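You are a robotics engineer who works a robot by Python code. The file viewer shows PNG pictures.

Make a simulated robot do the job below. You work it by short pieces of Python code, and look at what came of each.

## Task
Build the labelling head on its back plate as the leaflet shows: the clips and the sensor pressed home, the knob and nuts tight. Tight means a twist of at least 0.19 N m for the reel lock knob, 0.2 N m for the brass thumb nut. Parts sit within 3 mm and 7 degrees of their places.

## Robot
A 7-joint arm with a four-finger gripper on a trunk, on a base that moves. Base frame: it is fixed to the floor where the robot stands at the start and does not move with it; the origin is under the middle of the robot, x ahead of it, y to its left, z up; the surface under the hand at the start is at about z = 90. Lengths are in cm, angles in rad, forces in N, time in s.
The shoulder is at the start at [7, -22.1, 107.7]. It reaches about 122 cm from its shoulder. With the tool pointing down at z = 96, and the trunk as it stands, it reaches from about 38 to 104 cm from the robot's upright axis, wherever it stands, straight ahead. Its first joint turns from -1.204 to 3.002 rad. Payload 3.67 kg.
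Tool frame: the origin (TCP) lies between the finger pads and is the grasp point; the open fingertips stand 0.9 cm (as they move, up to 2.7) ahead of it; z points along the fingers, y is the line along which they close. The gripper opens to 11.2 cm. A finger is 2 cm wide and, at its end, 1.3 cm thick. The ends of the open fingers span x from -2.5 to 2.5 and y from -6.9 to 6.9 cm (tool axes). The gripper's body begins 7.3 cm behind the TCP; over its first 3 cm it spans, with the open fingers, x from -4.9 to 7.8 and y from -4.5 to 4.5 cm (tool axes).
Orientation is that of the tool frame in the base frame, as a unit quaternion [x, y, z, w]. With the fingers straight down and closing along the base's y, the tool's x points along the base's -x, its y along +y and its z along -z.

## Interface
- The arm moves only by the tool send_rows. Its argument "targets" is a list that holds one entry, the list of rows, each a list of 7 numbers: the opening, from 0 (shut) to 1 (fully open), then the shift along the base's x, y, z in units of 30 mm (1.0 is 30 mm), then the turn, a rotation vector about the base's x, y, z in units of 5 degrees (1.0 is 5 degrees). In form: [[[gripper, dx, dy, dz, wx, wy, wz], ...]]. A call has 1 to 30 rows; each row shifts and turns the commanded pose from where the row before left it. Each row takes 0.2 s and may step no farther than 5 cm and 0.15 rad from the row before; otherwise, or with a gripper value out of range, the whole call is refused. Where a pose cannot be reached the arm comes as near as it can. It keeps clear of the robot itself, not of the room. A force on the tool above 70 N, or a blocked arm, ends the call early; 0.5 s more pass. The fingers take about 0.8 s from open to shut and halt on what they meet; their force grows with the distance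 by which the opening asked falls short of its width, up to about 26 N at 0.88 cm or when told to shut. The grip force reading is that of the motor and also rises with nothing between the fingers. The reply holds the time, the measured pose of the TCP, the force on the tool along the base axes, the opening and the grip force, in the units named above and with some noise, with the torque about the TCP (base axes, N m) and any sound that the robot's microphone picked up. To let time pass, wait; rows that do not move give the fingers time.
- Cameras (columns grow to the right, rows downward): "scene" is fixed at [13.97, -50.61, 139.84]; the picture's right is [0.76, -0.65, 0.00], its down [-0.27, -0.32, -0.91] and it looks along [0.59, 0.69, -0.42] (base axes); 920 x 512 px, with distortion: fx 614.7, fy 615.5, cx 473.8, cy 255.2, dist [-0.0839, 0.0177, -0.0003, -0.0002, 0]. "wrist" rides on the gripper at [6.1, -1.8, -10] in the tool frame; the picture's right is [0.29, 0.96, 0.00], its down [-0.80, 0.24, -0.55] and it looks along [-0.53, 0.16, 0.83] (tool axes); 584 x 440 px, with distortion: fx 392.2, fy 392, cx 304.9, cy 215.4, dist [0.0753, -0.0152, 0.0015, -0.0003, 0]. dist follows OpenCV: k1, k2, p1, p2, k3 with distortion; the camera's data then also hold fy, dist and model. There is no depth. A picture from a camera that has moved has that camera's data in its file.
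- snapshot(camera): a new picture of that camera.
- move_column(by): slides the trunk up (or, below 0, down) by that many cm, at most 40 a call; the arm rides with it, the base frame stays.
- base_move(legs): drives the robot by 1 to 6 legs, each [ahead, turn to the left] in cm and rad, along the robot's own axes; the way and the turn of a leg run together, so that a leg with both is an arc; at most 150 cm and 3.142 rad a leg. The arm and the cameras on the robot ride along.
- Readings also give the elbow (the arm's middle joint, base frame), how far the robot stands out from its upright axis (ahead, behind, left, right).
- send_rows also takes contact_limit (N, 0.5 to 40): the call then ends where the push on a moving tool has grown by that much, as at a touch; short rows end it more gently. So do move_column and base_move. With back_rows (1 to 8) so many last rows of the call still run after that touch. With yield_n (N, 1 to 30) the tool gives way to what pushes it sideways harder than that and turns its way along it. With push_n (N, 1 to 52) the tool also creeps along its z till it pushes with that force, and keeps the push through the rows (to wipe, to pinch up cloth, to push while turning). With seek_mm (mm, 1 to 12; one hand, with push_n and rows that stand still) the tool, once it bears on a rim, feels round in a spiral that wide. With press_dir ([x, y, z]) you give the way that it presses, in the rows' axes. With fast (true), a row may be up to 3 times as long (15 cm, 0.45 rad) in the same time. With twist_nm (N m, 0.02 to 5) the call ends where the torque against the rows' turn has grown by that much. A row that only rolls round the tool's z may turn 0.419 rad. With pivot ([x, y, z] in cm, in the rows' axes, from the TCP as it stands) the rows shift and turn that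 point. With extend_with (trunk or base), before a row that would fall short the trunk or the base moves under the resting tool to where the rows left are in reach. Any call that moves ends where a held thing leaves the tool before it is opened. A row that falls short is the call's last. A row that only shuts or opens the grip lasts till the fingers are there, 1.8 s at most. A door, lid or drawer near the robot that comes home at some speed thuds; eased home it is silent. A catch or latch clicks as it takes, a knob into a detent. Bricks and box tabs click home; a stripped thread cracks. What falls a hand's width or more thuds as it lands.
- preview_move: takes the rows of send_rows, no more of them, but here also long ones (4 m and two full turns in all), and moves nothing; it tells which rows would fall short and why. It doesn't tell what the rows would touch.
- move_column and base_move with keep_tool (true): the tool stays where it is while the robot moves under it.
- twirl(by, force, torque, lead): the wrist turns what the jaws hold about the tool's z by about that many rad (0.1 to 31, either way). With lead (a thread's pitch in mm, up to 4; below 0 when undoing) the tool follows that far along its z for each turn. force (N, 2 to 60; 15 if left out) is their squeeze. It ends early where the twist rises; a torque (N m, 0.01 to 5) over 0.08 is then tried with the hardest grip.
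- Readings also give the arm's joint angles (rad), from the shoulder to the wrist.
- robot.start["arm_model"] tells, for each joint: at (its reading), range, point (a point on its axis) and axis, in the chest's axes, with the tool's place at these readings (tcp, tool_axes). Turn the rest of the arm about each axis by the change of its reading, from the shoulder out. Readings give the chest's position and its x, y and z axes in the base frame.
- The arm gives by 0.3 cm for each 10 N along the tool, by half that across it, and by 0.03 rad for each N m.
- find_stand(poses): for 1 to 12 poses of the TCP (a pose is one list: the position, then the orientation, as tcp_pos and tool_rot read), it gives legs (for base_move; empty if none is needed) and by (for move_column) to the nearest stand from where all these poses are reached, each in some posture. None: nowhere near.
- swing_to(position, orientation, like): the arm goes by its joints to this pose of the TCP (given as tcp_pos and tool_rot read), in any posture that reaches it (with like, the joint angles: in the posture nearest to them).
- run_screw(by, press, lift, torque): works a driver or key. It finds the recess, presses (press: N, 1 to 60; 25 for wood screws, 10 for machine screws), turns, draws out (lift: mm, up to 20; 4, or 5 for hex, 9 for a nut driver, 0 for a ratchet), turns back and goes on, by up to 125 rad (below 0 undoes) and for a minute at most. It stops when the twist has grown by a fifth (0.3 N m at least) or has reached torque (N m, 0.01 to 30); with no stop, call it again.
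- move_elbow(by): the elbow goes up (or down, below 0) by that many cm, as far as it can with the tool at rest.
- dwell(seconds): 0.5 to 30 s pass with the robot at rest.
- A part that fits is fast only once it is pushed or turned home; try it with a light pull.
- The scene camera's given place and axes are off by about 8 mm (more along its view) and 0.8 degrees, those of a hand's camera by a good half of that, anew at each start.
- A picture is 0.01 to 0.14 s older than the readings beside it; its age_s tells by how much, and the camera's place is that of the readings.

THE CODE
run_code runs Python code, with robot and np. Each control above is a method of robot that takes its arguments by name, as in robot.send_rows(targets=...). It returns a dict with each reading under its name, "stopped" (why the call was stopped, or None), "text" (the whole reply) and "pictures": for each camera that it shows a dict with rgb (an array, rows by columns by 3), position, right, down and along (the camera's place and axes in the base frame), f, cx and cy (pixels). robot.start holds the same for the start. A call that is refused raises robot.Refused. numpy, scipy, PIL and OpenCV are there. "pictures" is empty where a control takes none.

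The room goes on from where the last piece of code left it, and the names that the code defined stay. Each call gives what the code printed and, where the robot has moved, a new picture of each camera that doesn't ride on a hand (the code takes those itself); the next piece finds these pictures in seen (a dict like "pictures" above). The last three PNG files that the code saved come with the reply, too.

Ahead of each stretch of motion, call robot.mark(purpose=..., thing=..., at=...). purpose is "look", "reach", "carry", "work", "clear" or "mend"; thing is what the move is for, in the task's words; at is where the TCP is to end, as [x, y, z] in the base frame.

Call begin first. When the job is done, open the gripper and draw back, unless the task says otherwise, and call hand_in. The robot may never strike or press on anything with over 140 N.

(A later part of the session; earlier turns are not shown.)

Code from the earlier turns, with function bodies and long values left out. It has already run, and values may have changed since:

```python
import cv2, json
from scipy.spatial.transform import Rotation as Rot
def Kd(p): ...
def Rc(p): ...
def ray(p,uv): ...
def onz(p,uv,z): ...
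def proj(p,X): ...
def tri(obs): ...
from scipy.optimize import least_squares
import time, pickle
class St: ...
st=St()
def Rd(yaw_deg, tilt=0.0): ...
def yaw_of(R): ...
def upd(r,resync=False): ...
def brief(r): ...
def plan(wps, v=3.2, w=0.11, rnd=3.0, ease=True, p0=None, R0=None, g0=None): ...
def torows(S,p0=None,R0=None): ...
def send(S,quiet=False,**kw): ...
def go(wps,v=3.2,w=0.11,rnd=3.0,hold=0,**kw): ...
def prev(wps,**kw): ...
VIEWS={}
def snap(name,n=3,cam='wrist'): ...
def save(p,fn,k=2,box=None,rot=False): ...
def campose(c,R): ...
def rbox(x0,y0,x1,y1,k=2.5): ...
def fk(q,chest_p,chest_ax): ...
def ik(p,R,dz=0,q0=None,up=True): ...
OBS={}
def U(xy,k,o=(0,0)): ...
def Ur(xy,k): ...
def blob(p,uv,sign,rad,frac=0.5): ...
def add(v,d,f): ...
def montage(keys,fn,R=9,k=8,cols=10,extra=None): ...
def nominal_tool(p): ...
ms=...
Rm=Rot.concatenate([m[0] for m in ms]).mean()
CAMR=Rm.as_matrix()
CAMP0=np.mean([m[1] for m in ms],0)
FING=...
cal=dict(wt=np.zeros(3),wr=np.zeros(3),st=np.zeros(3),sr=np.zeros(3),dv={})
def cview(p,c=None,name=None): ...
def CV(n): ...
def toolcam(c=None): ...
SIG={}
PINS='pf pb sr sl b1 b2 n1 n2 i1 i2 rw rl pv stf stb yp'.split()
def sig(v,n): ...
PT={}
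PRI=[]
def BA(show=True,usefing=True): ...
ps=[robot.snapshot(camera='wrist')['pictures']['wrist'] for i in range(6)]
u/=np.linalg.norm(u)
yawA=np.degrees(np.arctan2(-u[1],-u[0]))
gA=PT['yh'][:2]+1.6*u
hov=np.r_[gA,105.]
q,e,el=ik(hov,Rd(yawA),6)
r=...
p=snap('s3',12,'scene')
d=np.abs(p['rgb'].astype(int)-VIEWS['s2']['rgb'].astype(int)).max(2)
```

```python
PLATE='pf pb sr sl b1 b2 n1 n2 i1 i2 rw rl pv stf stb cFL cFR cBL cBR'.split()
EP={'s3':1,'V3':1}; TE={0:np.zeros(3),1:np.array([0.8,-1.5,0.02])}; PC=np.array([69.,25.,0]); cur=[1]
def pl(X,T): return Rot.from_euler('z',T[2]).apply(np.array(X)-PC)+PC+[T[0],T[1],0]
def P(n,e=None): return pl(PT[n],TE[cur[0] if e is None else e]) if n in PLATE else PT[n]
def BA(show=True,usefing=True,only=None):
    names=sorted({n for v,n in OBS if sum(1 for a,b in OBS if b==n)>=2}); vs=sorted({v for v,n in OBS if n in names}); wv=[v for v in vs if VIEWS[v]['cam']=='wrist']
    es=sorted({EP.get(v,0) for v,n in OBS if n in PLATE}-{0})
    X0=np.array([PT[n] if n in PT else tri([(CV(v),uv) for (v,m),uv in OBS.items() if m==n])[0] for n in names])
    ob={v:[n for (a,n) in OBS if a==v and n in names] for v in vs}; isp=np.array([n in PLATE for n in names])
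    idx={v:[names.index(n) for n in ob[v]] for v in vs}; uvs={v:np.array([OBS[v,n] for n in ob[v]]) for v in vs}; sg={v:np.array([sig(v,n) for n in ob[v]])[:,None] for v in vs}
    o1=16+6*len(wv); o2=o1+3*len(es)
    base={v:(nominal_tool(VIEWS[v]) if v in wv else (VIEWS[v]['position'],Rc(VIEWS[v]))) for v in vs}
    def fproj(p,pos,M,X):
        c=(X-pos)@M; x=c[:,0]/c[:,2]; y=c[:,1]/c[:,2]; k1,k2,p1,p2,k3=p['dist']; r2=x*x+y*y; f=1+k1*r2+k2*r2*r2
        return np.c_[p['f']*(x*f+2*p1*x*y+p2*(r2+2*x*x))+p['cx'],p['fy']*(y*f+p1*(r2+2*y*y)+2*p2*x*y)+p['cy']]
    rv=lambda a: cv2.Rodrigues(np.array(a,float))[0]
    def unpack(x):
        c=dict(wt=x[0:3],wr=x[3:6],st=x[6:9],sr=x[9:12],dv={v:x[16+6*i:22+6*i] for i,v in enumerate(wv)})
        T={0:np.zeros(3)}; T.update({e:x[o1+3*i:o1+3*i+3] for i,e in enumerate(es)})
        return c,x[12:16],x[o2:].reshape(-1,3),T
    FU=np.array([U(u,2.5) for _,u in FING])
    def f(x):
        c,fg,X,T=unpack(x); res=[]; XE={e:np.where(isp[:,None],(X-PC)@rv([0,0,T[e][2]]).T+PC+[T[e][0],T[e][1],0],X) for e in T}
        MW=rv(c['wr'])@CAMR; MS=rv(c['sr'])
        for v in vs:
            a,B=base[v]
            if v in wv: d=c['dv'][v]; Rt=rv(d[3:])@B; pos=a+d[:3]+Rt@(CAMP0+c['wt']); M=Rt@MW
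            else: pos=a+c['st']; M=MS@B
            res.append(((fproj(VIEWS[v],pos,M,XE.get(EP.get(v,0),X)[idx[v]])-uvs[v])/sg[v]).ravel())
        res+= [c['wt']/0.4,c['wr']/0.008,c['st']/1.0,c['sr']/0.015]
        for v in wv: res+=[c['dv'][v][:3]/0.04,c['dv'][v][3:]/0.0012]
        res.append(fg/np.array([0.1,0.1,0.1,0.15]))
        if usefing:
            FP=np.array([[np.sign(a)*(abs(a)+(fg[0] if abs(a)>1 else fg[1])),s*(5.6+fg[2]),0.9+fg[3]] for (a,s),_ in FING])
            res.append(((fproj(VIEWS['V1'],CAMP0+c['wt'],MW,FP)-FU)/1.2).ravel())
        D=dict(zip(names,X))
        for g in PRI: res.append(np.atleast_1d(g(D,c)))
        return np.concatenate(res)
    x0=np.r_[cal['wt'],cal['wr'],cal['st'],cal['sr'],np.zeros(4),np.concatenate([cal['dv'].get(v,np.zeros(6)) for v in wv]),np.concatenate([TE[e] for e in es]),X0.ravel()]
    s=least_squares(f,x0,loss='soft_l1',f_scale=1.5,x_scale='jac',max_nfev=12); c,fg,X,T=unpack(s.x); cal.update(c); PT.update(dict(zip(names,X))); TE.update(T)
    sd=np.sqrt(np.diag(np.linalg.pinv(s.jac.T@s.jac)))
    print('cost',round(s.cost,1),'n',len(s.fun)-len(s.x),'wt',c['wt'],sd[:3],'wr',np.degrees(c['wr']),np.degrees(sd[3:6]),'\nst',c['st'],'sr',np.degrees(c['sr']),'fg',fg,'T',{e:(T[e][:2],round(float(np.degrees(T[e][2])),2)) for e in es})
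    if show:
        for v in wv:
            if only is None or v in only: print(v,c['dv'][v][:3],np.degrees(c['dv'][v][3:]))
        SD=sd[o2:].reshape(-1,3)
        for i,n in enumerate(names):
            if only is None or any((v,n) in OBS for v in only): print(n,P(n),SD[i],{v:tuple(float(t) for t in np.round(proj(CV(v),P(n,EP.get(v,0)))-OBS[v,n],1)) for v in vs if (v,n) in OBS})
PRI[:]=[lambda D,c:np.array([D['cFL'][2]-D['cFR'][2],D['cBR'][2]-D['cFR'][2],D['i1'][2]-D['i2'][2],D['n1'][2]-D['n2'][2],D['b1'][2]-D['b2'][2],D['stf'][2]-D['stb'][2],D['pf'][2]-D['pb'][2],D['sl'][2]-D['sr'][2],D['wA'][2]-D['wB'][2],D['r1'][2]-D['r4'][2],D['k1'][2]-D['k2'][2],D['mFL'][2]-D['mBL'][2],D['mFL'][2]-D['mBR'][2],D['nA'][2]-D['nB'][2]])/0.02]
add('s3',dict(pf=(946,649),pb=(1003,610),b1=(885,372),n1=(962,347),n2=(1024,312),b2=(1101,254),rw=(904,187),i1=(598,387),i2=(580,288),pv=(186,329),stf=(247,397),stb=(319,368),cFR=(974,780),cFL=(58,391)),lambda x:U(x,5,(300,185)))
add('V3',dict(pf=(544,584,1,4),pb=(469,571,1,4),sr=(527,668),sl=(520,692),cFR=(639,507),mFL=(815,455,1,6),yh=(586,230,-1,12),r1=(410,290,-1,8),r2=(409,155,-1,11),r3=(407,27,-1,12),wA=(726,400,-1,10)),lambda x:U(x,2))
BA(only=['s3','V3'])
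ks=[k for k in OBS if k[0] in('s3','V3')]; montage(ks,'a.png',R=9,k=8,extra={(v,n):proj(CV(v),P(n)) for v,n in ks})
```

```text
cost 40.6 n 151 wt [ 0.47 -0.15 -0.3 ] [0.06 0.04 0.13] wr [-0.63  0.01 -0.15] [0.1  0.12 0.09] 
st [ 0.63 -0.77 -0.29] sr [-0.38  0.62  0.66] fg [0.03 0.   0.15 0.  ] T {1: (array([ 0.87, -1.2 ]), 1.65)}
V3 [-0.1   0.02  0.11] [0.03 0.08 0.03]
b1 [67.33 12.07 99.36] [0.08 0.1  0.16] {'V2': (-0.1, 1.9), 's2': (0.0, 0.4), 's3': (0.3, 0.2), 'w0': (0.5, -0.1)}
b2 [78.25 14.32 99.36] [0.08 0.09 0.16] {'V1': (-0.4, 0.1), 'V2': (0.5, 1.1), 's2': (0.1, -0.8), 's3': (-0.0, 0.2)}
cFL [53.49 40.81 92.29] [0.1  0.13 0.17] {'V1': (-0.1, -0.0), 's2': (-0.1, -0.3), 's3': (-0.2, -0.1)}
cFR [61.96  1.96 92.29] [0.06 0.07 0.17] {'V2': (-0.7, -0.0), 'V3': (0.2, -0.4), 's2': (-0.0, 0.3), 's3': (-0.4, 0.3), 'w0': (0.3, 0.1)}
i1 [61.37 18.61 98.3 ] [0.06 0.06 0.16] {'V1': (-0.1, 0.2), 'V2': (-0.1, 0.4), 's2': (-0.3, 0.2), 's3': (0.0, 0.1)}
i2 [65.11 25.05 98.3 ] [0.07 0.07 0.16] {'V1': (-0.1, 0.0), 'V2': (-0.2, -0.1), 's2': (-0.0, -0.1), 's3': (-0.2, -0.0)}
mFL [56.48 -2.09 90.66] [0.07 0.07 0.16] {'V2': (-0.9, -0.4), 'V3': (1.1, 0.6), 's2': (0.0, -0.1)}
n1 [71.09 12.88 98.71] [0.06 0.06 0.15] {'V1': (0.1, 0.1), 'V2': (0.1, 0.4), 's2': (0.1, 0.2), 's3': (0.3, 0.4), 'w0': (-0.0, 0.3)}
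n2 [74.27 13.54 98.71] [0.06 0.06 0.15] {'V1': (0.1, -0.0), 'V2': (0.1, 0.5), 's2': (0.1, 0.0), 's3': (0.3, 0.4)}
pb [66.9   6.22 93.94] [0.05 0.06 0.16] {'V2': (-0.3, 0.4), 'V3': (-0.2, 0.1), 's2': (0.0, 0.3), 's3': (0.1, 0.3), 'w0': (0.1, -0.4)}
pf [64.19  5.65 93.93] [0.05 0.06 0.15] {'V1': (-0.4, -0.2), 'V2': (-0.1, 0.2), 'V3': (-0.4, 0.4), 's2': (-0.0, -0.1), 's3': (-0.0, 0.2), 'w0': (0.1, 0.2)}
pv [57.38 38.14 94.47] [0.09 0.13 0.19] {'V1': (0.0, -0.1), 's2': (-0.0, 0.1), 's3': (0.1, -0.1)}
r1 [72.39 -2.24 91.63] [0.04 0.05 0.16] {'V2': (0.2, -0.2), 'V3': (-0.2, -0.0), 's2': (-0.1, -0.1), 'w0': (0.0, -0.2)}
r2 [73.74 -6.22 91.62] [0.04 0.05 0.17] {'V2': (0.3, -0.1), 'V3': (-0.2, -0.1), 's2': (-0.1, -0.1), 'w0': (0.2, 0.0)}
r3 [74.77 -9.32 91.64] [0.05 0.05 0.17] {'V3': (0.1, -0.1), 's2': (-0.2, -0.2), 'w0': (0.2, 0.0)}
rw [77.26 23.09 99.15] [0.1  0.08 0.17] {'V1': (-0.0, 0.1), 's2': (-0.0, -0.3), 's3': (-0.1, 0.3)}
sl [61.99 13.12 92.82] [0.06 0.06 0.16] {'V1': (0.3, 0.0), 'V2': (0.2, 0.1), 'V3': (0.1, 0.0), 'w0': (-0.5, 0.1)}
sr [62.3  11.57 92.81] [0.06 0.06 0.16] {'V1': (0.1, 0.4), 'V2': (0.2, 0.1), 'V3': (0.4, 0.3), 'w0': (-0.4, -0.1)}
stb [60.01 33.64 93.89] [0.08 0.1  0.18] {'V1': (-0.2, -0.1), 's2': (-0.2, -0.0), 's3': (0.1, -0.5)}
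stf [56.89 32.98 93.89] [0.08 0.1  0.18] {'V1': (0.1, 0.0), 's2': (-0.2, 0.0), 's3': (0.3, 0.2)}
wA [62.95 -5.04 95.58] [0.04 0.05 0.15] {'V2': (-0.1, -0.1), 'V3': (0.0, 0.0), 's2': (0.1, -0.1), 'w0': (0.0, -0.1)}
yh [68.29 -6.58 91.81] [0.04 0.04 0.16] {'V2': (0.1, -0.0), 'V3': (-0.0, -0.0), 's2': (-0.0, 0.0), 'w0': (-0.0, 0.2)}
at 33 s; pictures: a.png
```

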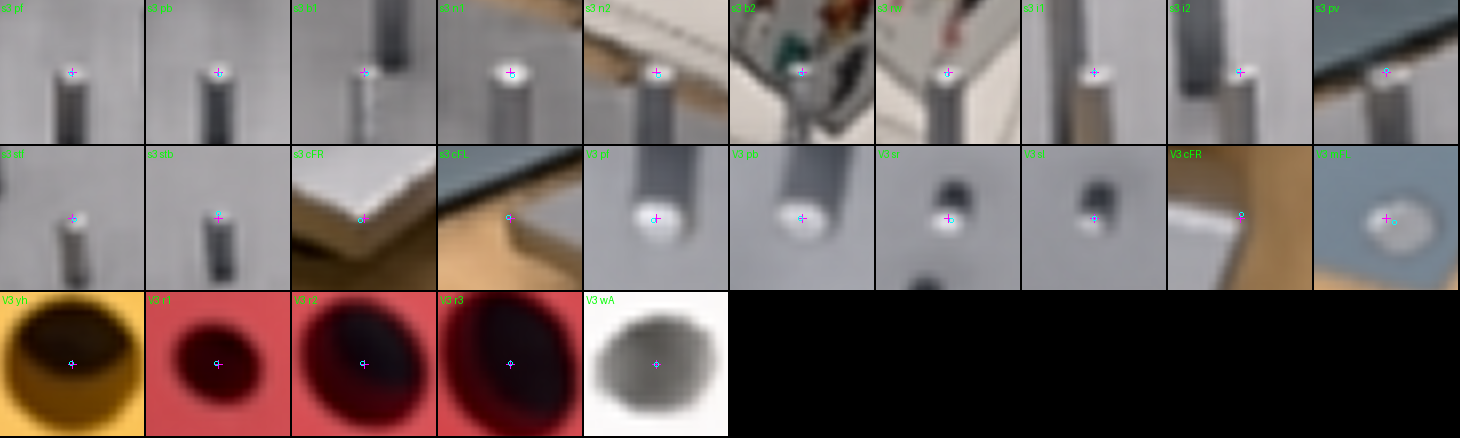

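```python
SIG['V3','mFL']=1.5
np.set_printoptions(precision=3,suppress=True,linewidth=150)
print(VIEWS['V3']['position'],VIEWS['V3']['along'])
L=[]
for i in range(4):
    time.sleep(0.2); q=robot.snapshot(camera='wrist')['pictures']['wrist']; print(q['position'],q['along'],q['age_s'],q['rgb'][100,100:103,0])
for i in range(3):
    r=robot.dwell(seconds=0.5); q=robot.snapshot(camera='wrist')['pictures']['wrist']
    print(r['clock'],r['tcp_pos'],r['tool_rot'],r['joint angles'],r['chest position'],q['position'],q['along'],Rot.from_quat(r['tool_rot']).inv().apply(q['position']-r['tcp_pos']), fk(r['joint angles'],np.array(r['chest position']),r['chest axes'])[0])
```

```text
[ 71.49 -13.9  114.58] [-0.25   0.502 -0.828]
[ 71.49 -13.9  114.58] [-0.25   0.502 -0.828] 0.103 [43 41 40]
[ 71.49 -13.9  114.58] [-0.25   0.502 -0.828] 0.103 [37 38 37]
[ 71.49 -13.9  114.58] [-0.25   0.502 -0.828] 0.103 [35 38 36]
[ 71.49 -13.9  114.58] [-0.25   0.502 -0.828] 0.103 [33 33 31]
33.3 [68.61, -8.09, 104.9] [0.764, -0.645, 0.0, -0.001] [2.765, 0.407, -0.822, 2.119, 0.047, -0.475, -2.21] [2.03, 31.49, 125.67] [ 71.36 -13.8  114.77] [-0.245  0.498 -0.832] [ 6.078 -1.768 -9.875] [ 68.633  -8.121 104.963]
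33.8 [68.6, -8.05, 104.93] [0.764, -0.645, 0.0, -0.001] [2.765, 0.407, -0.822, 2.119, 0.047, -0.475, -2.21] [2.01, 31.54, 125.67] [ 71.34 -13.76 114.81] [-0.245  0.498 -0.832] [ 6.076 -1.759 -9.885] [ 68.613  -8.075 104.996]
34.3 [68.59, -8.05, 104.95] [0.764, -0.645, 0.0, -0.001] [2.765, 0.407, -0.822, 2.119, 0.047, -0.475, -2.21] [1.95, 31.48, 125.77] [ 71.33 -13.76 114.82] [-0.244  0.498 -0.832] [ 6.076 -1.759 -9.875] [ 68.557  -8.137 105.107]
at 34 s; pictures: scene
```

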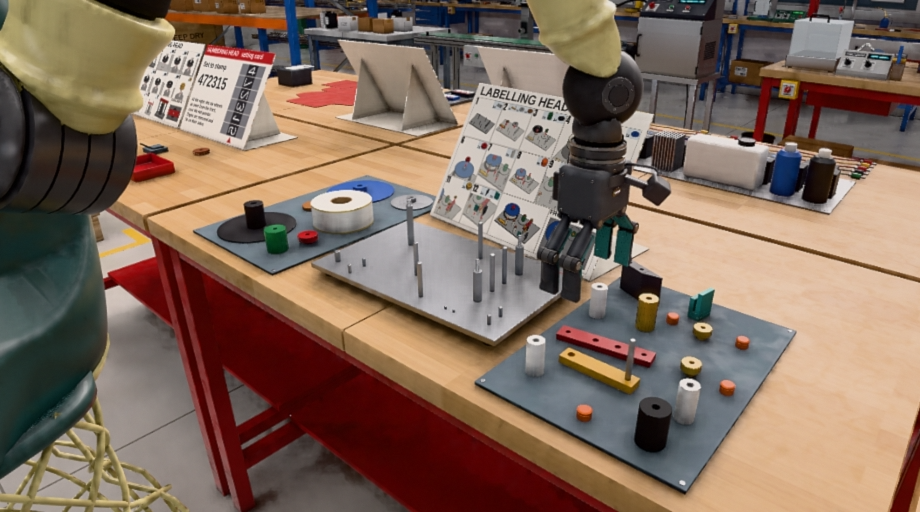

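```python
upd(r); st.p=hov.copy(); st.R=Rd(yawA)
p=snap('V3b',8); EP['V3b']=1
def reobs(v,spec):
    # refine predicted features as blobs; spec name->(sign, radius in cm)
    c=CV(v)
    for n,(sg_,rc) in spec.items():
        X=P(n,EP.get(v,cur[0])); uv=proj(c,X); rp=rc*c['f']/np.linalg.norm(X-c['position'])
        for k in range(2): uv=blob(VIEWS[v],uv,sg_,rp*1.25+2)
        OBS[v,n]=uv
reobs('V3b',dict(pf=(1,.2),pb=(1,.2),yh=(-1,.45),r1=(-1,.28),r2=(-1,.4),r3=(-1,.4),wA=(-1,.35)))
for n in 'pf pb yh r1 r2 r3 wA'.split(): print(n,OBS['V3b',n]-OBS['V3',n], proj(cview(VIEWS['V3b']),P(n))-proj(cview(VIEWS['V3']),P(n)))
CAMP0=np.array([6.1,-1.8,-9.95])
BA(only=['V3b'])
for v in VIEWS:
    if v in cal['dv']: print(v,'cam-derived - reading',nominal_tool(VIEWS[v])[0]-VIEWS[v]['tcp'],'dv',cal['dv'][v][:3])
```

```text
pf [-0.247 -1.304] [ 0.248 -1.206]
pb [-0.446 -1.849] [ 0.346 -1.315]
yh [ 0.147 -1.553] [ 0.103 -1.386]
r1 [ 0.366 -1.504] [ 0.659 -1.365]
r2 [ 0.385 -1.731] [ 0.73  -1.247]
r3 [ 0.524 -1.874] [ 0.801 -0.944]
wA [-0.264 -1.625] [-0.291 -2.06 ]
cost 30.7 n 165 wt [ 0.502 -0.137 -0.087] [0.057 0.039 0.132] wr [-0.622 -0.062 -0.114] [0.097 0.117 0.093] 
st [ 0.442 -0.891 -0.638] sr [-0.327  0.509  0.616] fg [ 0.011 -0.001  0.105  0.022] T {1: (array([ 0.877, -1.166]), 1.77)}
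V3b [-0.04   0.009  0.016] [0.04  0.015 0.035]
pb [66.997  6.255 93.625] [0.046 0.057 0.151] {'V2': (-0.3, 0.1), 'V3': (-0.4, -0.1), 'V3b': (0.1, 0.6), 's2': (0.0, 0.4), 's3': (0.2, 0.2), 'w0': (-0.1, -0.5)}
pf [64.265  5.674 93.622] [0.045 0.053 0.15 ] {'V1': (-0.1, -0.3), 'V2': (0.0, -0.1), 'V3': (-0.4, 0.1), 'V3b': (-0.1, 0.4), 's2': (-0.0, -0.0), 's3': (0.1, 0.2), 'w0': (-0.1, -0.1)}
r1 [72.467 -2.244 91.318] [0.031 0.042 0.159] {'V2': (0.0, -0.2), 'V3': (-0.0, 0.1), 'V3b': (-0.1, -0.0), 's2': (-0.1, -0.1), 'w0': (0.0, -0.1)}
r2 [73.825 -6.234 91.292] [0.033 0.04  0.164] {'V2': (0.1, -0.2), 'V3': (-0.1, -0.0), 'V3b': (-0.0, 0.1), 's2': (-0.0, -0.0), 'w0': (0.2, 0.1)}
r3 [74.872 -9.346 91.303] [0.037 0.039 0.167] {'V3': (0.0, -0.2), 'V3b': (0.0, 0.1), 's2': (-0.1, -0.1), 'w0': (0.1, 0.1)}
wA [62.987 -5.033 95.26 ] [0.038 0.041 0.147] {'V2': (-0.3, 0.1), 'V3': (0.1, 0.1), 'V3b': (0.1, -0.2), 's2': (0.1, -0.1), 'w0': (0.1, -0.1)}
yh [68.349 -6.59  91.481] [0.033 0.039 0.157] {'V2': (0.0, 0.0), 'V3': (0.1, 0.0), 'V3b': (-0.0, -0.0), 's2': (-0.0, 0.1), 'w0': (0.0, 0.2)}
w0 cam-derived - reading [-0.044 -0.036  0.022] dv [-0.036  0.013 -0.048]
L1 cam-derived - reading [ 0.142  0.146 -0.076] dv [ 0.001  0.035 -0.011]
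L2 cam-derived - reading [-0.085 -0.025 -0.067] dv [ 0.005 -0.003  0.   ]
V1 cam-derived - reading [-0.208  0.082 -0.169] dv [ 0.045  0.01  -0.001]
V2 cam-derived - reading [ 0.079 -0.041 -0.153] dv [ 0.053 -0.055 -0.012]
V3 cam-derived - reading [-0.127  0.129 -0.217] dv [-0.019 -0.017  0.076]
V3b cam-derived - reading [-0.036  0.019 -0.076] dv [-0.04   0.009  0.016]
at 34 s; pictures: none, as the robot has not moved
```

```python
np.set_printoptions(precision=2,suppress=True,linewidth=150)
u=(PT['yp']-PT['yh'])[:2]; u/=np.linalg.norm(u); yawA=np.degrees(np.arctan2(-u[1],-u[0])); gA=PT['yh'][:2]+1.6*u; print(u,yawA,gA)
robot.mark(purpose='reach',thing='yellow dancer arm',at=[float(gA[0]),float(gA[1]),93.2])
r=go([(np.r_[gA,101.5],Rd(yawA),0.31),(np.r_[gA,97.0],None,0.31)],v=2.0,rnd=1.0,hold=2)
p=snap('V4',8); save(p,'a.png',2.5); EP['V4']=1
print(nominal_tool(p)[0])
```

```text
[ 0.17 -0.99] 99.50376934920293 [68.61 -8.17]
t 36.0 p [68.55, -8.06, 97.08] yaw 99.7 z [-0.  0. -1.] F [0.5, 0.2, 0.4] T [-0.01, 0.05, 0.03] w 3.44 gf 0.1 stop None
[68.56 -7.99 96.92]
at 36 s; pictures: scene, a.png
```

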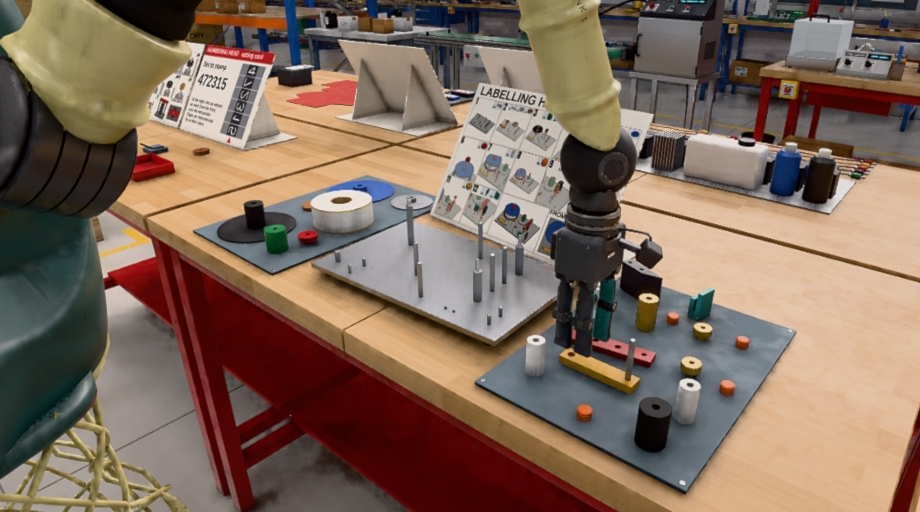

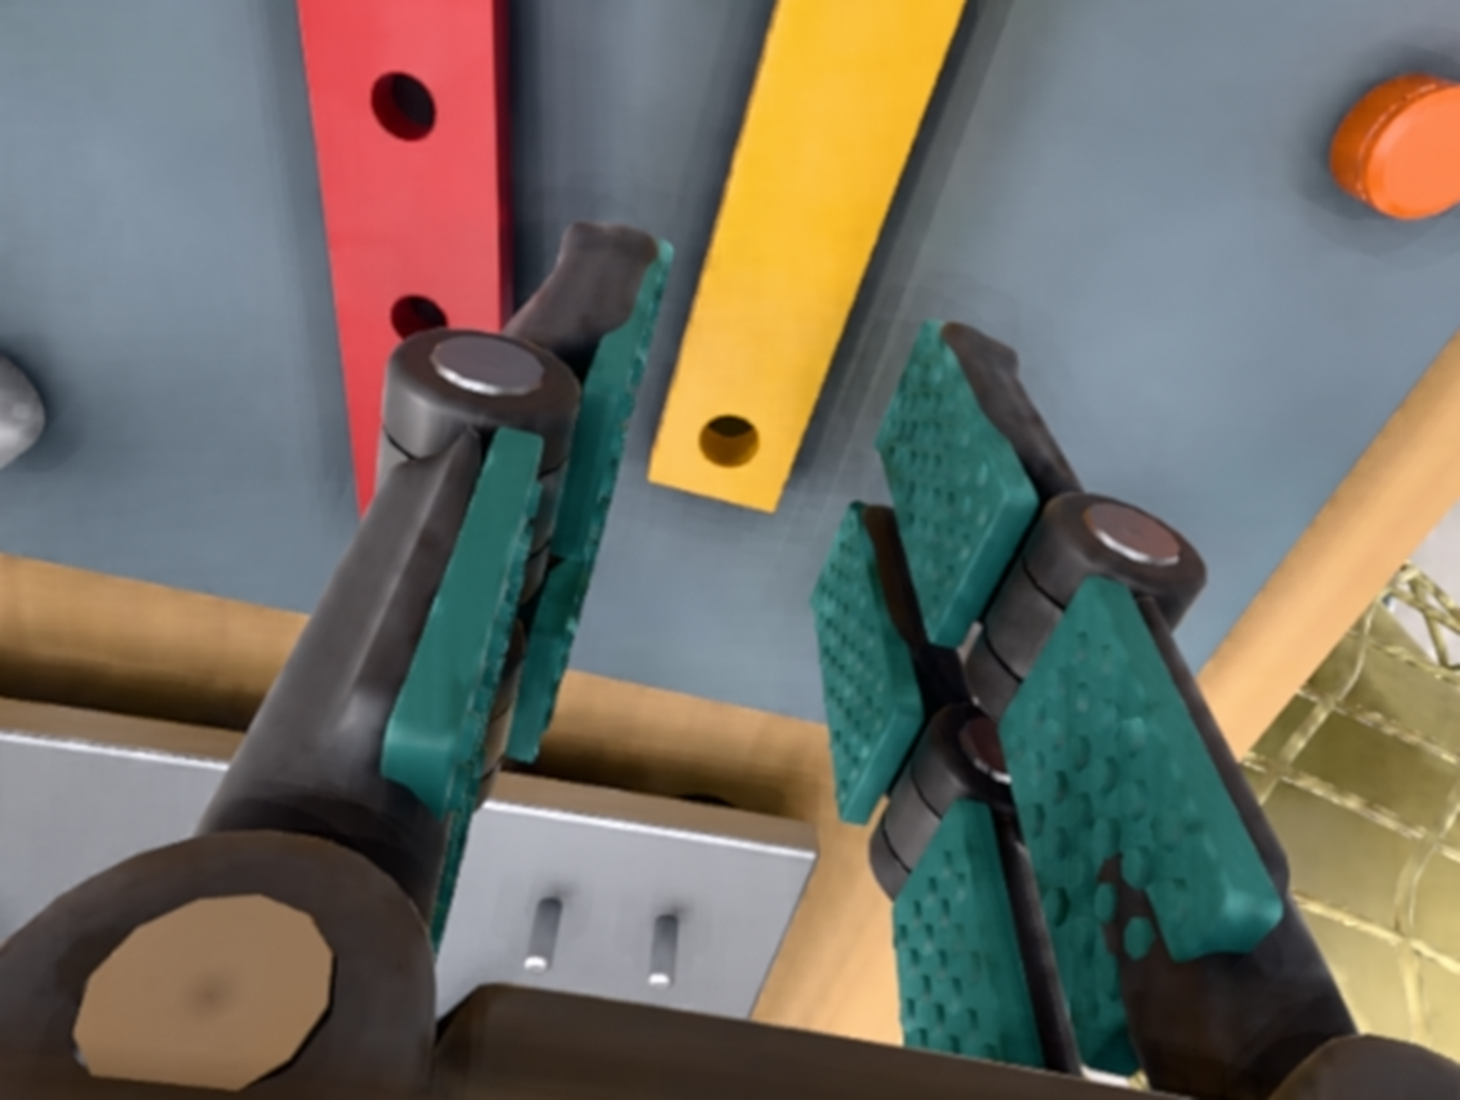

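```python
tc=toolcam()
def onplane(p,uv,n,d):
    v=ray(p,uv)[0]; n=np.array(n,float); t=(d-n@p['position'])/(n@v); return p['position']+t*v
for x,uv in [(2.5,(673,243)),(2.5,(924,322)),(0.5,(876,443)),(-0.5,(851,503)),(-2.5,(810,602))]:
    print(x,onplane(tc,U(uv,2.5),[1,0,0],x), onplane(tc,U(uv,2.5),[0,1,0],1.82))
print('pad top',onplane(tc,U((1025,510),2.5),[1,0,0],2.5),onplane(tc,U((928,645),2.5),[1,0,0],0.5))
for uv in [(1130,532),(487,363)]: print('knuckle',onplane(tc,U(uv,2.5),[1,0,0],2.55))
reobs('V4',dict(pf=(1,.2),pb=(1,.2),yh=(-1,.45),r3=(-1,.4)))
add('V4',dict(cFR=(818,854)),lambda x:U(x,2.5))
BA(only=['V4'])
c=CV('V4'); E=onz(c,[U(x,2.5) for x in [(649,481),(773,514),(776,0),(967,0)]],PT['yh'][2]); print(E,np.linalg.norm(E[0]-E[1]),np.degrees(np.arctan2((E[2]-E[0])[0],-(E[2]-E[0])[1])),np.degrees(np.arctan2((E[3]-E[1])[0],-(E[3]-E[1])[1])))
print('hole dia',np.linalg.norm(np.diff(onz(c,[U((699,441),2.5),U((760,441),2.5)],PT['yh'][2]),axis=0)))
```

```text
2.5 [ 2.5  -1.8   2.84] [-103.03    1.82  334.19]
2.5 [2.5  1.71 2.65] [2.37 1.82 3.05]
0.5 [0.5  1.79 2.83] [0.45 1.82 2.94]
-0.5 [-0.5   1.74  2.67] [-0.65  1.82  2.94]
-2.5 [-2.5   1.75  2.7 ] [-2.67  1.82  2.94]
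pad top [ 2.5   2.04 -1.98] [ 0.5   1.88 -1.77]
knuckle [ 2.55  3.13 -1.96]
knuckle [ 2.55 -3.15 -1.99]
cost 42.0 n 175 wt [ 0.46 -0.12 -0.09] [0.05 0.04 0.13] wr [-0.57 -0.01 -0.1 ] [0.09 0.11 0.09] 
st [ 0.52 -0.83 -0.58] sr [-0.35  0.55  0.62] fg [ 0.   -0.    0.08 -0.02] T {1: (array([ 0.87, -1.17]), 1.73)}
V4 [ 0.01  0.05 -0.06] [-0.   -0.02  0.02]
cFR [62.02  1.94 92.1 ] [0.05 0.06 0.16] {'V2': (-0.3, 0.1), 'V3': (0.4, 0.1), 'V4': (-0.2, -0.6), 's2': (0.0, -0.0), 's3': (-0.3, -0.2), 'w0': (0.2, -0.1)}
pb [66.99  6.23 93.66] [0.04 0.06 0.15] {'V2': (-0.3, 0.1), 'V3': (-0.2, -0.1), 'V3b': (0.3, 0.6), 'V4': (-0.3, 0.0), 's2': (0.1, 0.4), 's3': (0.2, 0.3), 'w0': (-0.1, -0.5)}
pf [64.25  5.65 93.66] [0.04 0.05 0.15] {'V1': (-0.2, -0.3), 'V2': (0.1, -0.1), 'V3': (-0.3, 0.1), 'V3b': (0.1, 0.5), 'V4': (-0.4, -0.0), 's2': (-0.0, 0.0), 's3': (0.0, 0.2), 'w0': (-0.1, -0.1)}
r3 [74.87 -9.36 91.31] [0.03 0.04 0.16] {'V3': (0.1, -0.5), 'V3b': (0.1, -0.2), 'V4': (-0.1, 0.7), 's2': (0.0, 0.1), 'w0': (0.1, 0.0)}
yh [68.35 -6.59 91.56] [0.03 0.04 0.15] {'V2': (0.0, 0.1), 'V3': (-0.0, 0.2), 'V3b': (-0.1, 0.2), 'V4': (0.2, -0.9), 's2': (-0.0, -0.2), 'w0': (0.0, 0.3)}
[[ 69.27  -5.16  91.56]
 [ 66.94  -5.53  91.56]
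 [ 70.65 -12.91  91.56]
 [ 68.33 -14.05  91.56]] 2.356935839436304 10.06101683348725 9.212461545603183
hole dia 1.0746089724412045
at 36 s; pictures: none, as the robot has not moved
```

```python
def grip(g,n=1,**kw):
    return send([(st.p.copy(),st.R,g)]*n,**kw)
r=go([(np.r_[gA[0],gA[1]-0.05,93.3],None,0.31)],v=1.5,rnd=0.7,contact_limit=8)
if not r['stopped']:
    r=grip(0.0,2)
    p=snap('G1',4); save(p,'a.png',2.5); print(nominal_tool(p)[0], r['text'])
```

```text
t 38.0 p [68.55, -8.17, 93.41] yaw 99.7 z [-0.  0. -1.] F [1.5, 0.0, 2.0] T [-0.07, -0.06, 0.02] w 3.44 gf 0.3 stop None
t 38.7 p [68.53, -8.13, 93.42] yaw 99.7 z [ 0.  0. -1.] F [0.8, 0.6, 1.7] T [-0.1, 0.01, 0.0] w 2.42 gf 25.6 stop None
[68.72 -8.13 93.2 ] clock: 38.7
tcp_pos: [68.53, -8.13, 93.42]
tool_rot: [0.764, -0.645, 0.0, 0.0]
ft_force: [0.8, 0.6, 1.7]
mean force: [0.67, 0.05, 2.0]
torque: [-0.1, 0.01, 0.0]
width: 2.42
grasp_force: 25.6
joint angles: [2.597, 0.569, -0.731, 2.094, 0.014, -0.279, -2.18]
elbow: [53.33, -0.89, 160.53]
joints allow a turn about the tool's z of: [6.283, -1.745]
trunk travel left (down, up): [-70.6, 13.4]
robot x, y, heading: [1.77, 31.5, 0.461]
stands out: [48.4, 28.0, 30.0, 74.3]
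chest position: [1.94, 31.49, 125.77]
chest axes: [[0.8933, 0.4494, -0.0002], [-0.4494, 0.8933, 0.0006], [0.0004, -0.0004, 1.0]]
at 39 s; pictures: scene, a.png
```

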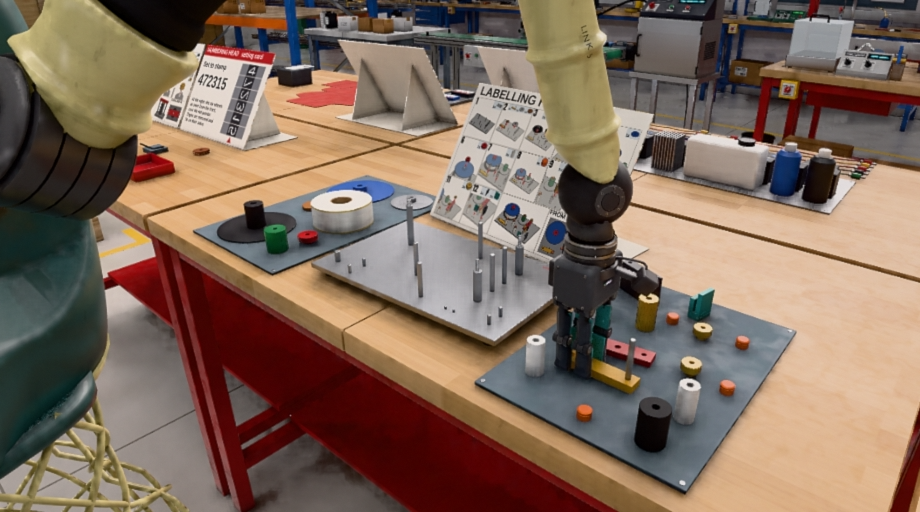

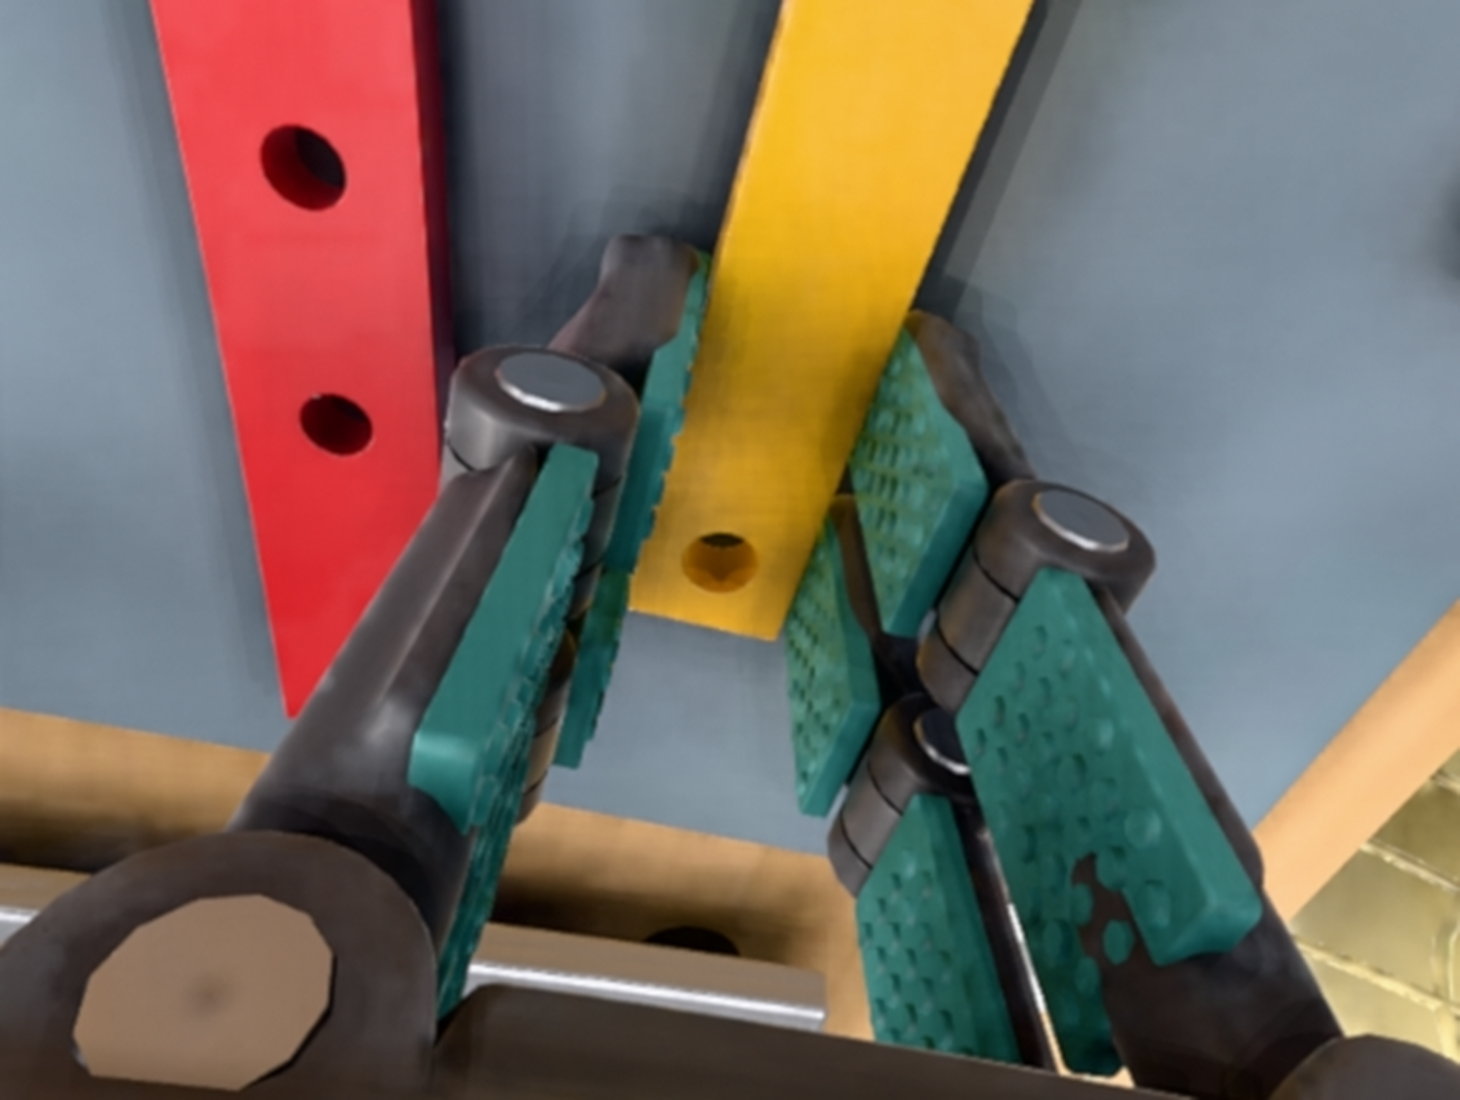

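```python
EP['G1']=1
add('G1',dict(r2=(336,425,-1,18),r3=(304,167,-1,22)),lambda x:U(x,2.5))
for n in('r2','r3'): print(n,onz(CV('G1'),OBS['G1',n],PT[n][2])-PT[n])
SIG['G1','r2']=SIG['G1','r3']=0.7
def pdir():
    d=(P('stf')+P('stb'))/2-P('pv'); d=d[:2]/np.linalg.norm(d[:2]); e=(P('cFR')-P('cFL'))[:2]; e/=np.linalg.norm(e)
    return d,e
d,e=pdir(); print(np.degrees(np.arctan2(-d[1],-d[0])),np.degrees(np.arctan2(-e[1],-e[0])),P('pv'))
yawP=np.degrees(np.arctan2(-e[1],-e[0]))
tgt=P('pv')[:2]+1.6*e
robot.mark(purpose='carry',thing='yellow dancer arm',at=[float(tgt[0]),float(tgt[1]),95.0])
r=go([(np.r_[st.p[:2],103.5],None,0),(np.r_[tgt+6*e,102.5],Rd(yawP),0)],v=3.2,rnd=2.5,hold=3)
print(r['text']); p=snap('V5',8); EP['V5']=1; save(p,'a.png',2.5); print(st.p,nominal_tool(p)[0])
```

```text
r2 [ 0.16 -0.11  0.  ]
r3 [ 0.17 -0.09  0.  ]
102.51335019204656 102.32942579832711 [57.44 38.19 94.21]
t 43.8 p [58.82, 30.86, 102.44] yaw 102.2 z [-0.01 -0.   -1.  ] F [0.2, 0.6, -0.3] T [0.08, 0.01, 0.03] w 2.42 gf 25.7 stop None
clock: 43.8
tcp_pos: [58.82, 30.86, 102.44]
tool_rot: [0.778, -0.628, -0.002, 0.002]
ft_force: [0.2, 0.6, -0.3]
mean force: [0.12, -0.17, -1.02]
torque: [0.08, 0.01, 0.03]
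width: 2.42
grasp_force: 25.7
joint angles: [2.644, -0.042, -0.129, 2.386, 0.363, -0.286, -1.761]
elbow: [42.31, 29.0, 169.92]
joints allow a turn about the tool's z of: [1.047, -2.793]
trunk travel left (down, up): [-70.6, 13.4]
robot x, y, heading: [1.77, 31.5, 0.461]
stands out: [57.2, 28.0, 30.0, 35.3]
chest position: [1.83, 31.62, 125.72]
chest axes: [[0.8933, 0.4494, -0.0002], [-0.4494, 0.8933, 0.0004], [0.0003, -0.0003, 1.0]]
[ 59.06  30.76 102.5 ] [ 58.97  30.76 102.27]
at 44 s; pictures: scene, a.png
```

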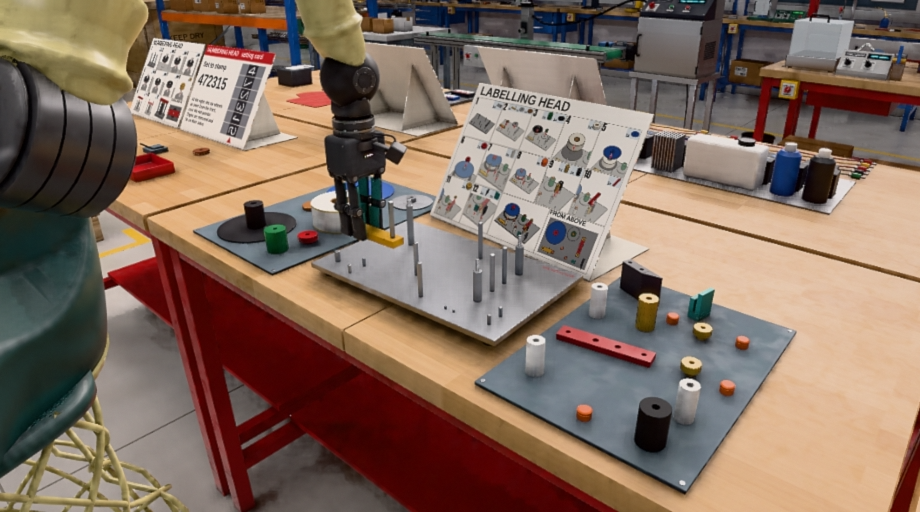

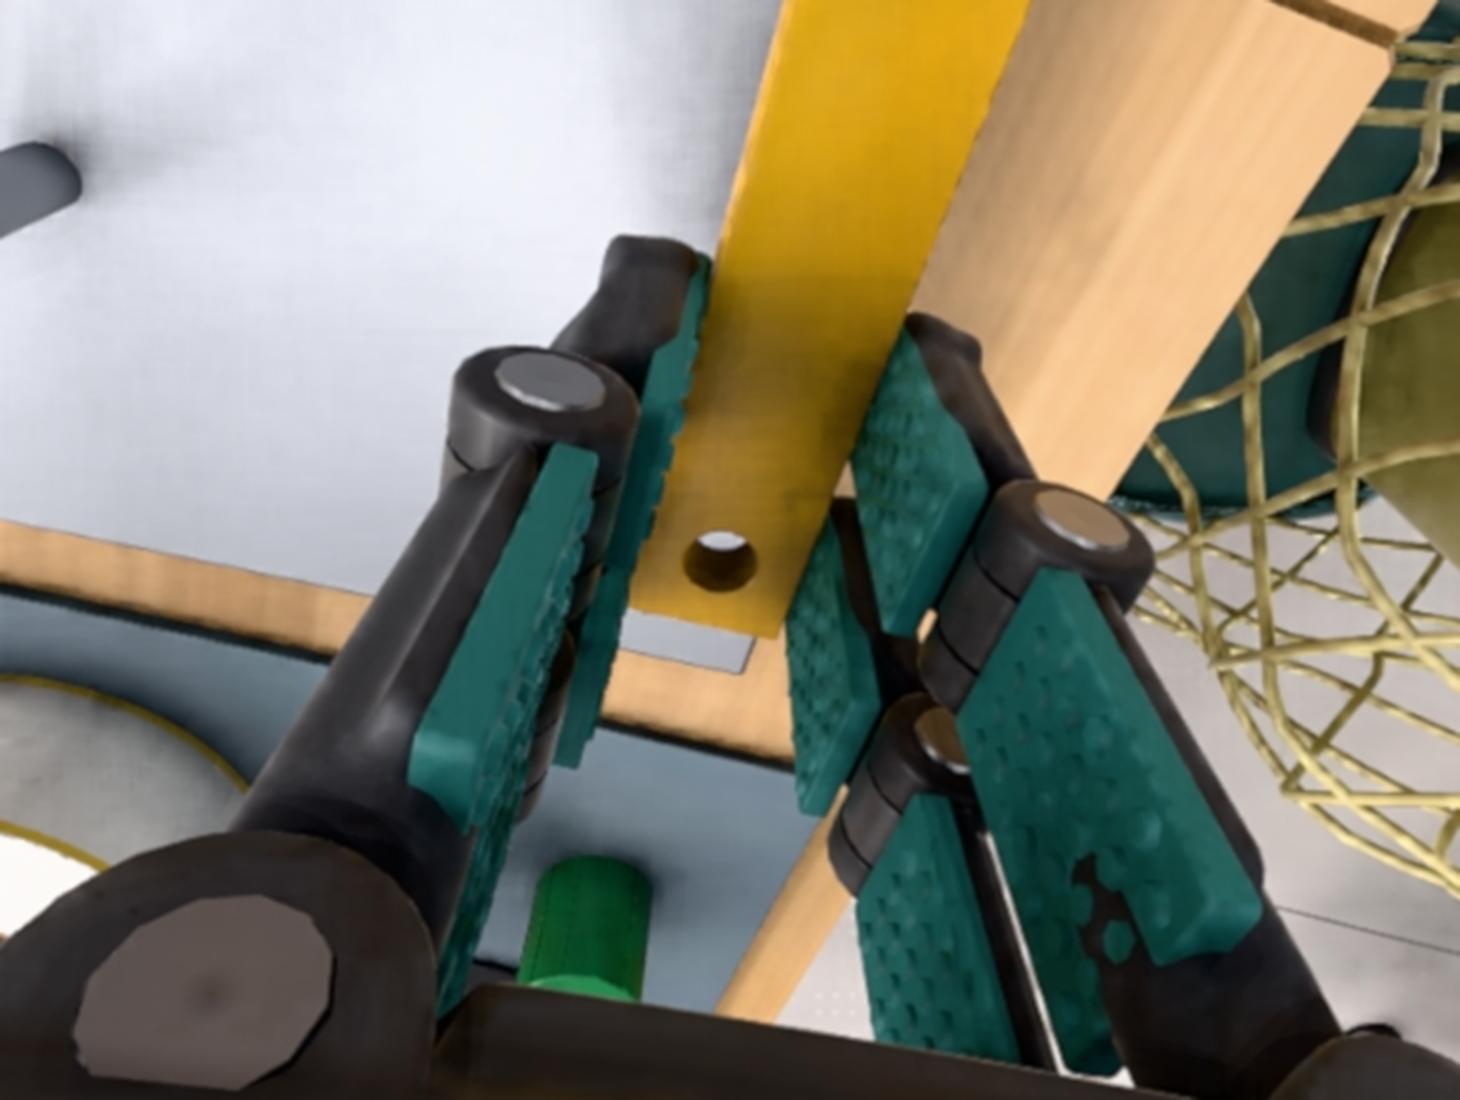

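```python
np.set_printoptions(precision=3,suppress=True,linewidth=150)
def shift(a,b,box):
    A=a['rgb'].astype(np.float32).mean(2)[box[1]:box[3],box[0]:box[2]]; B=b['rgb'].astype(np.float32).mean(2)[box[1]:box[3],box[0]:box[2]]
    Wm=np.eye(2,3,dtype=np.float32)
    try: _,Wm=cv2.findTransformECC(A,B,Wm,cv2.MOTION_TRANSLATION,(3,100,1e-6),None,1)
    except Exception as ex: return None
    return Wm[:,2]
q=snap('tmp',4); print('now',nominal_tool(q)[0],shift(VIEWS['V5'],q,(0,45,60,110)))
r=robot.dwell(seconds=0.5); upd(r); brief(r); q=snap('V5b',8); EP['V5b']=1
print('after',nominal_tool(q)[0],shift(VIEWS['V5'],q,(0,45,60,110)),shift(VIEWS['V5'],q,(270,255,312,285)), 'pred',proj(cview(q),P('cFL'))-proj(cview(VIEWS['V5']),P('cFL')))
print(fk(r['joint angles'],np.array(r['chest position']),r['chest axes'])[0])
del VIEWS['tmp']
```

```text
now [ 58.972  30.759 102.267] [0.003 0.001]
t 44.3 p [58.82, 30.87, 102.43] yaw 102.2 z [-0.006 -0.001 -1.   ] F [-0.4, 0.3, -0.1] T [0.06, 0.05, -0.02] w 2.42 gf 25.8 stop None
after [ 58.964  30.767 102.255] [-0.925  0.473] [0.21  0.585] pred [-0.029  0.065]
[ 58.798  30.853 102.372]
at 44 s; pictures: scene
```

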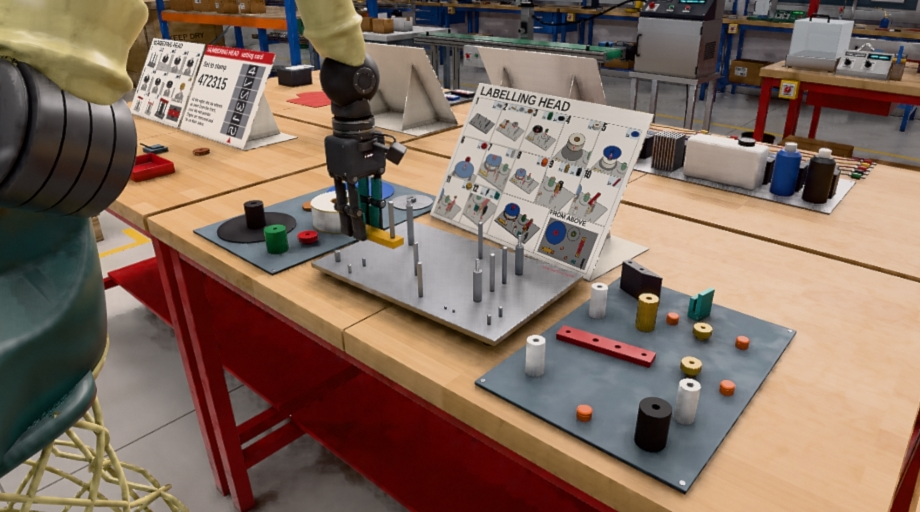

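```python
np.set_printoptions(precision=2,suppress=True,linewidth=150)
ALPHA=[0.0,0.0]
def nominal_tool(p):
    Rt=Rc(p)@CAMR.T; tp=p['position']-Rt@CAMP0
    d=(Rot.from_quat(p['rot'])*Rot.from_matrix(Rt).inv()).as_rotvec()
    return tp+ALPHA[0]*(p['tcp']-tp), Rot.from_rotvec(d*ALPHA[1]).as_matrix()@Rt
add('V5b',dict(cFL=(741.5,673.5)),lambda x:U(x,2.5))
for a in [(0,0),(0.5,0),(1,0),(1,1),(0.5,0.5),(1.5,0)]:
    ALPHA[:]=a; print(a); BA(show=False); print('  yh',PT['yh'],'pv',P('pv'),'cFR',P('cFR'))
```

```text
(0, 0)
cost 50.3 n 181 wt [ 0.41 -0.07 -0.02] [0.05 0.04 0.13] wr [-0.48  0.01 -0.01] [0.09 0.1  0.09] 
st [ 0.54 -0.67 -0.67] sr [-0.38  0.54  0.53] fg [-0.02 -0.01  0.04 -0.03] T {1: (array([ 0.89, -1.18]), 1.64)}
  yh [68.37 -6.59 91.52] pv [57.59 38.2  94.11] cFR [62.06  1.97 92.  ]
(0.5, 0)
cost 44.9 n 181 wt [ 0.4  -0.07  0.03] [0.05 0.03 0.13] wr [-0.5   0.03  0.02] [0.09 0.1  0.08] 
st [ 0.65 -0.67 -0.74] sr [-0.32  0.56  0.54] fg [-0.02 -0.01  0.03  0.  ] T {1: (array([ 0.88, -1.17]), 1.68)}
  yh [68.38 -6.6  91.55] pv [57.61 38.14 94.18] cFR [62.08  1.93 92.07]
(1, 0)
cost 49.6 n 181 wt [ 0.4  -0.07  0.07] [0.05 0.03 0.13] wr [-0.5   0.06  0.08] [0.09 0.1  0.08] 
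st [ 0.74 -0.66 -0.82] sr [-0.25  0.59  0.52] fg [-0.02 -0.01  0.04  0.06] T {1: (array([ 0.86, -1.17]), 1.71)}
  yh [68.35 -6.62 91.59] pv [57.63 38.08 94.26] cFR [62.08  1.89 92.14]
(1, 1)
cost 49.8 n 181 wt [ 0.38 -0.06  0.1 ] [0.05 0.04 0.13] wr [-0.48  0.09  0.11] [0.09 0.1  0.08] 
st [ 0.75 -0.64 -0.85] sr [-0.27  0.59  0.53] fg [-0.03 -0.01  0.02  0.07] T {1: (array([ 0.85, -1.17]), 1.75)}
  yh [68.35 -6.62 91.55] pv [57.63 38.13 94.18] cFR [62.08  1.89 92.09]
(0.5, 0.5)
cost 44.1 n 181 wt [ 0.39 -0.06  0.04] [0.05 0.03 0.13] wr [-0.49  0.05  0.04] [0.09 0.1  0.08] 
st [ 0.67 -0.66 -0.77] sr [-0.32  0.56  0.54] fg [-0.03 -0.01  0.02  0.01] T {1: (array([ 0.88, -1.17]), 1.69)}
  yh [68.37 -6.6  91.54] pv [57.61 38.16 94.15] cFR [62.08  1.93 92.05]
(1.5, 0)
cost 63.0 n 181 wt [ 0.4  -0.06  0.11] [0.05 0.04 0.14] wr [-0.49  0.1   0.13] [0.1  0.1  0.09] 
st [ 0.84 -0.63 -0.89] sr [-0.19  0.61  0.52] fg [-0.02 -0.01  0.04  0.12] T {1: (array([ 0.84, -1.16]), 1.74)}
  yh [68.33 -6.64 91.64] pv [57.65 38.02 94.33] cFR [62.08  1.85 92.22]
at 44 s; pictures: none, as the robot has not moved
```

```python
ALPHA[:]=(0.5,0.5); BA(only=['V5b'])
tc=toolcam(); h=onplane(tc,U((720,561),2.5),[0,0,1],1.76); print('hole in tool',h,onplane(tc,U((720,561),2.5),[0,1,0],0))
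print([onplane(tc,U(x,2.5),[0,0,1],1.76) for x in [(777,639),(1032,0),(787,0),(632,607)]])
print('tool now',CV('V5b')['tp'],'cmd',st.p, 'reel base',onz(CV('V5b'),U((42,178),2.5),92.05),P('rl'))
```

```text
cost 45.9 n 181 wt [ 0.38 -0.05 -0.01] [0.05 0.03 0.13] wr [-0.46  0.05  0.09] [0.09 0.1  0.09] 
st [ 0.78 -0.65 -0.84] sr [-0.23  0.57  0.55] fg [-0.03 -0.01  0.02 -0.04] T {1: (array([ 0.88, -1.17]), 1.7)}
V5b [-0.01  0.    0.01] [0.   0.01 0.01]
cFL [53.76 40.72 92.16] [0.07 0.09 0.15] {'V1': (-0.2, 0.1), 'V5b': (0.2, 0.2), 's2': (0.0, -0.4), 's3': (-0.1, -0.3)}
hole in tool [-1.52 -0.02  1.76] [-1.6   0.    1.88]
[array([-2.69,  1.21,  1.76]), array([6.24, 1.22, 1.76]), array([ 5.53, -1.22,  1.76]), array([-2.7 , -1.06,  1.76])]
tool now [ 58.88  30.82 102.35] cmd [ 59.06  30.76 102.5 ] reel base [71.51 35.89 92.05] [ 71.62  35.84 101.21]
at 44 s; pictures: none, as the robot has not moved
```

```python
def meas(name=None,n=4):
    p=snap(name or 'tmp',n); EP[name or 'tmp']=cur[0]; tp,Rt=nominal_tool(p); return tp,Rt
d,e=pdir(); yawP=np.degrees(np.arctan2(-e[1],-e[0]))
tgt=P('pv')[:2]+1.55*e; print(tgt,yawP,P('pv'))
r=go([(np.r_[tgt+[0.1,0],99.5],Rd(yawP),0),(np.r_[tgt+[0.1,0],97.8],Rd(yawP),0)],v=2.5,rnd=1.5,hold=2)
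tp,Rt=meas('H1'); print(tp, 'hole',tp+Rt@[-1.55,0,2.96]-P('pv'), Rt[:,2])
save(VIEWS['H1'],'a.png',2.5); sc=snap('sH1',6,'scene'); save(sc,'b.png',8,(300,190,440,290))
```

```text
[57.96 36.57] 102.10562536343572 [57.64 38.08 94.29]
t 45.8 p [58.0, 36.4, 97.84] yaw 102.2 z [-0.01 -0.   -1.  ] F [0.6, -0.6, -1.3] T [0.05, 0.0, 0.03] w 2.42 gf 26.0 stop None
[58.04 36.51 97.82] hole [ 0.07 -0.06  0.57] [-0. -0. -1.]
at 46 s; pictures: scene, a.png, b.png
```

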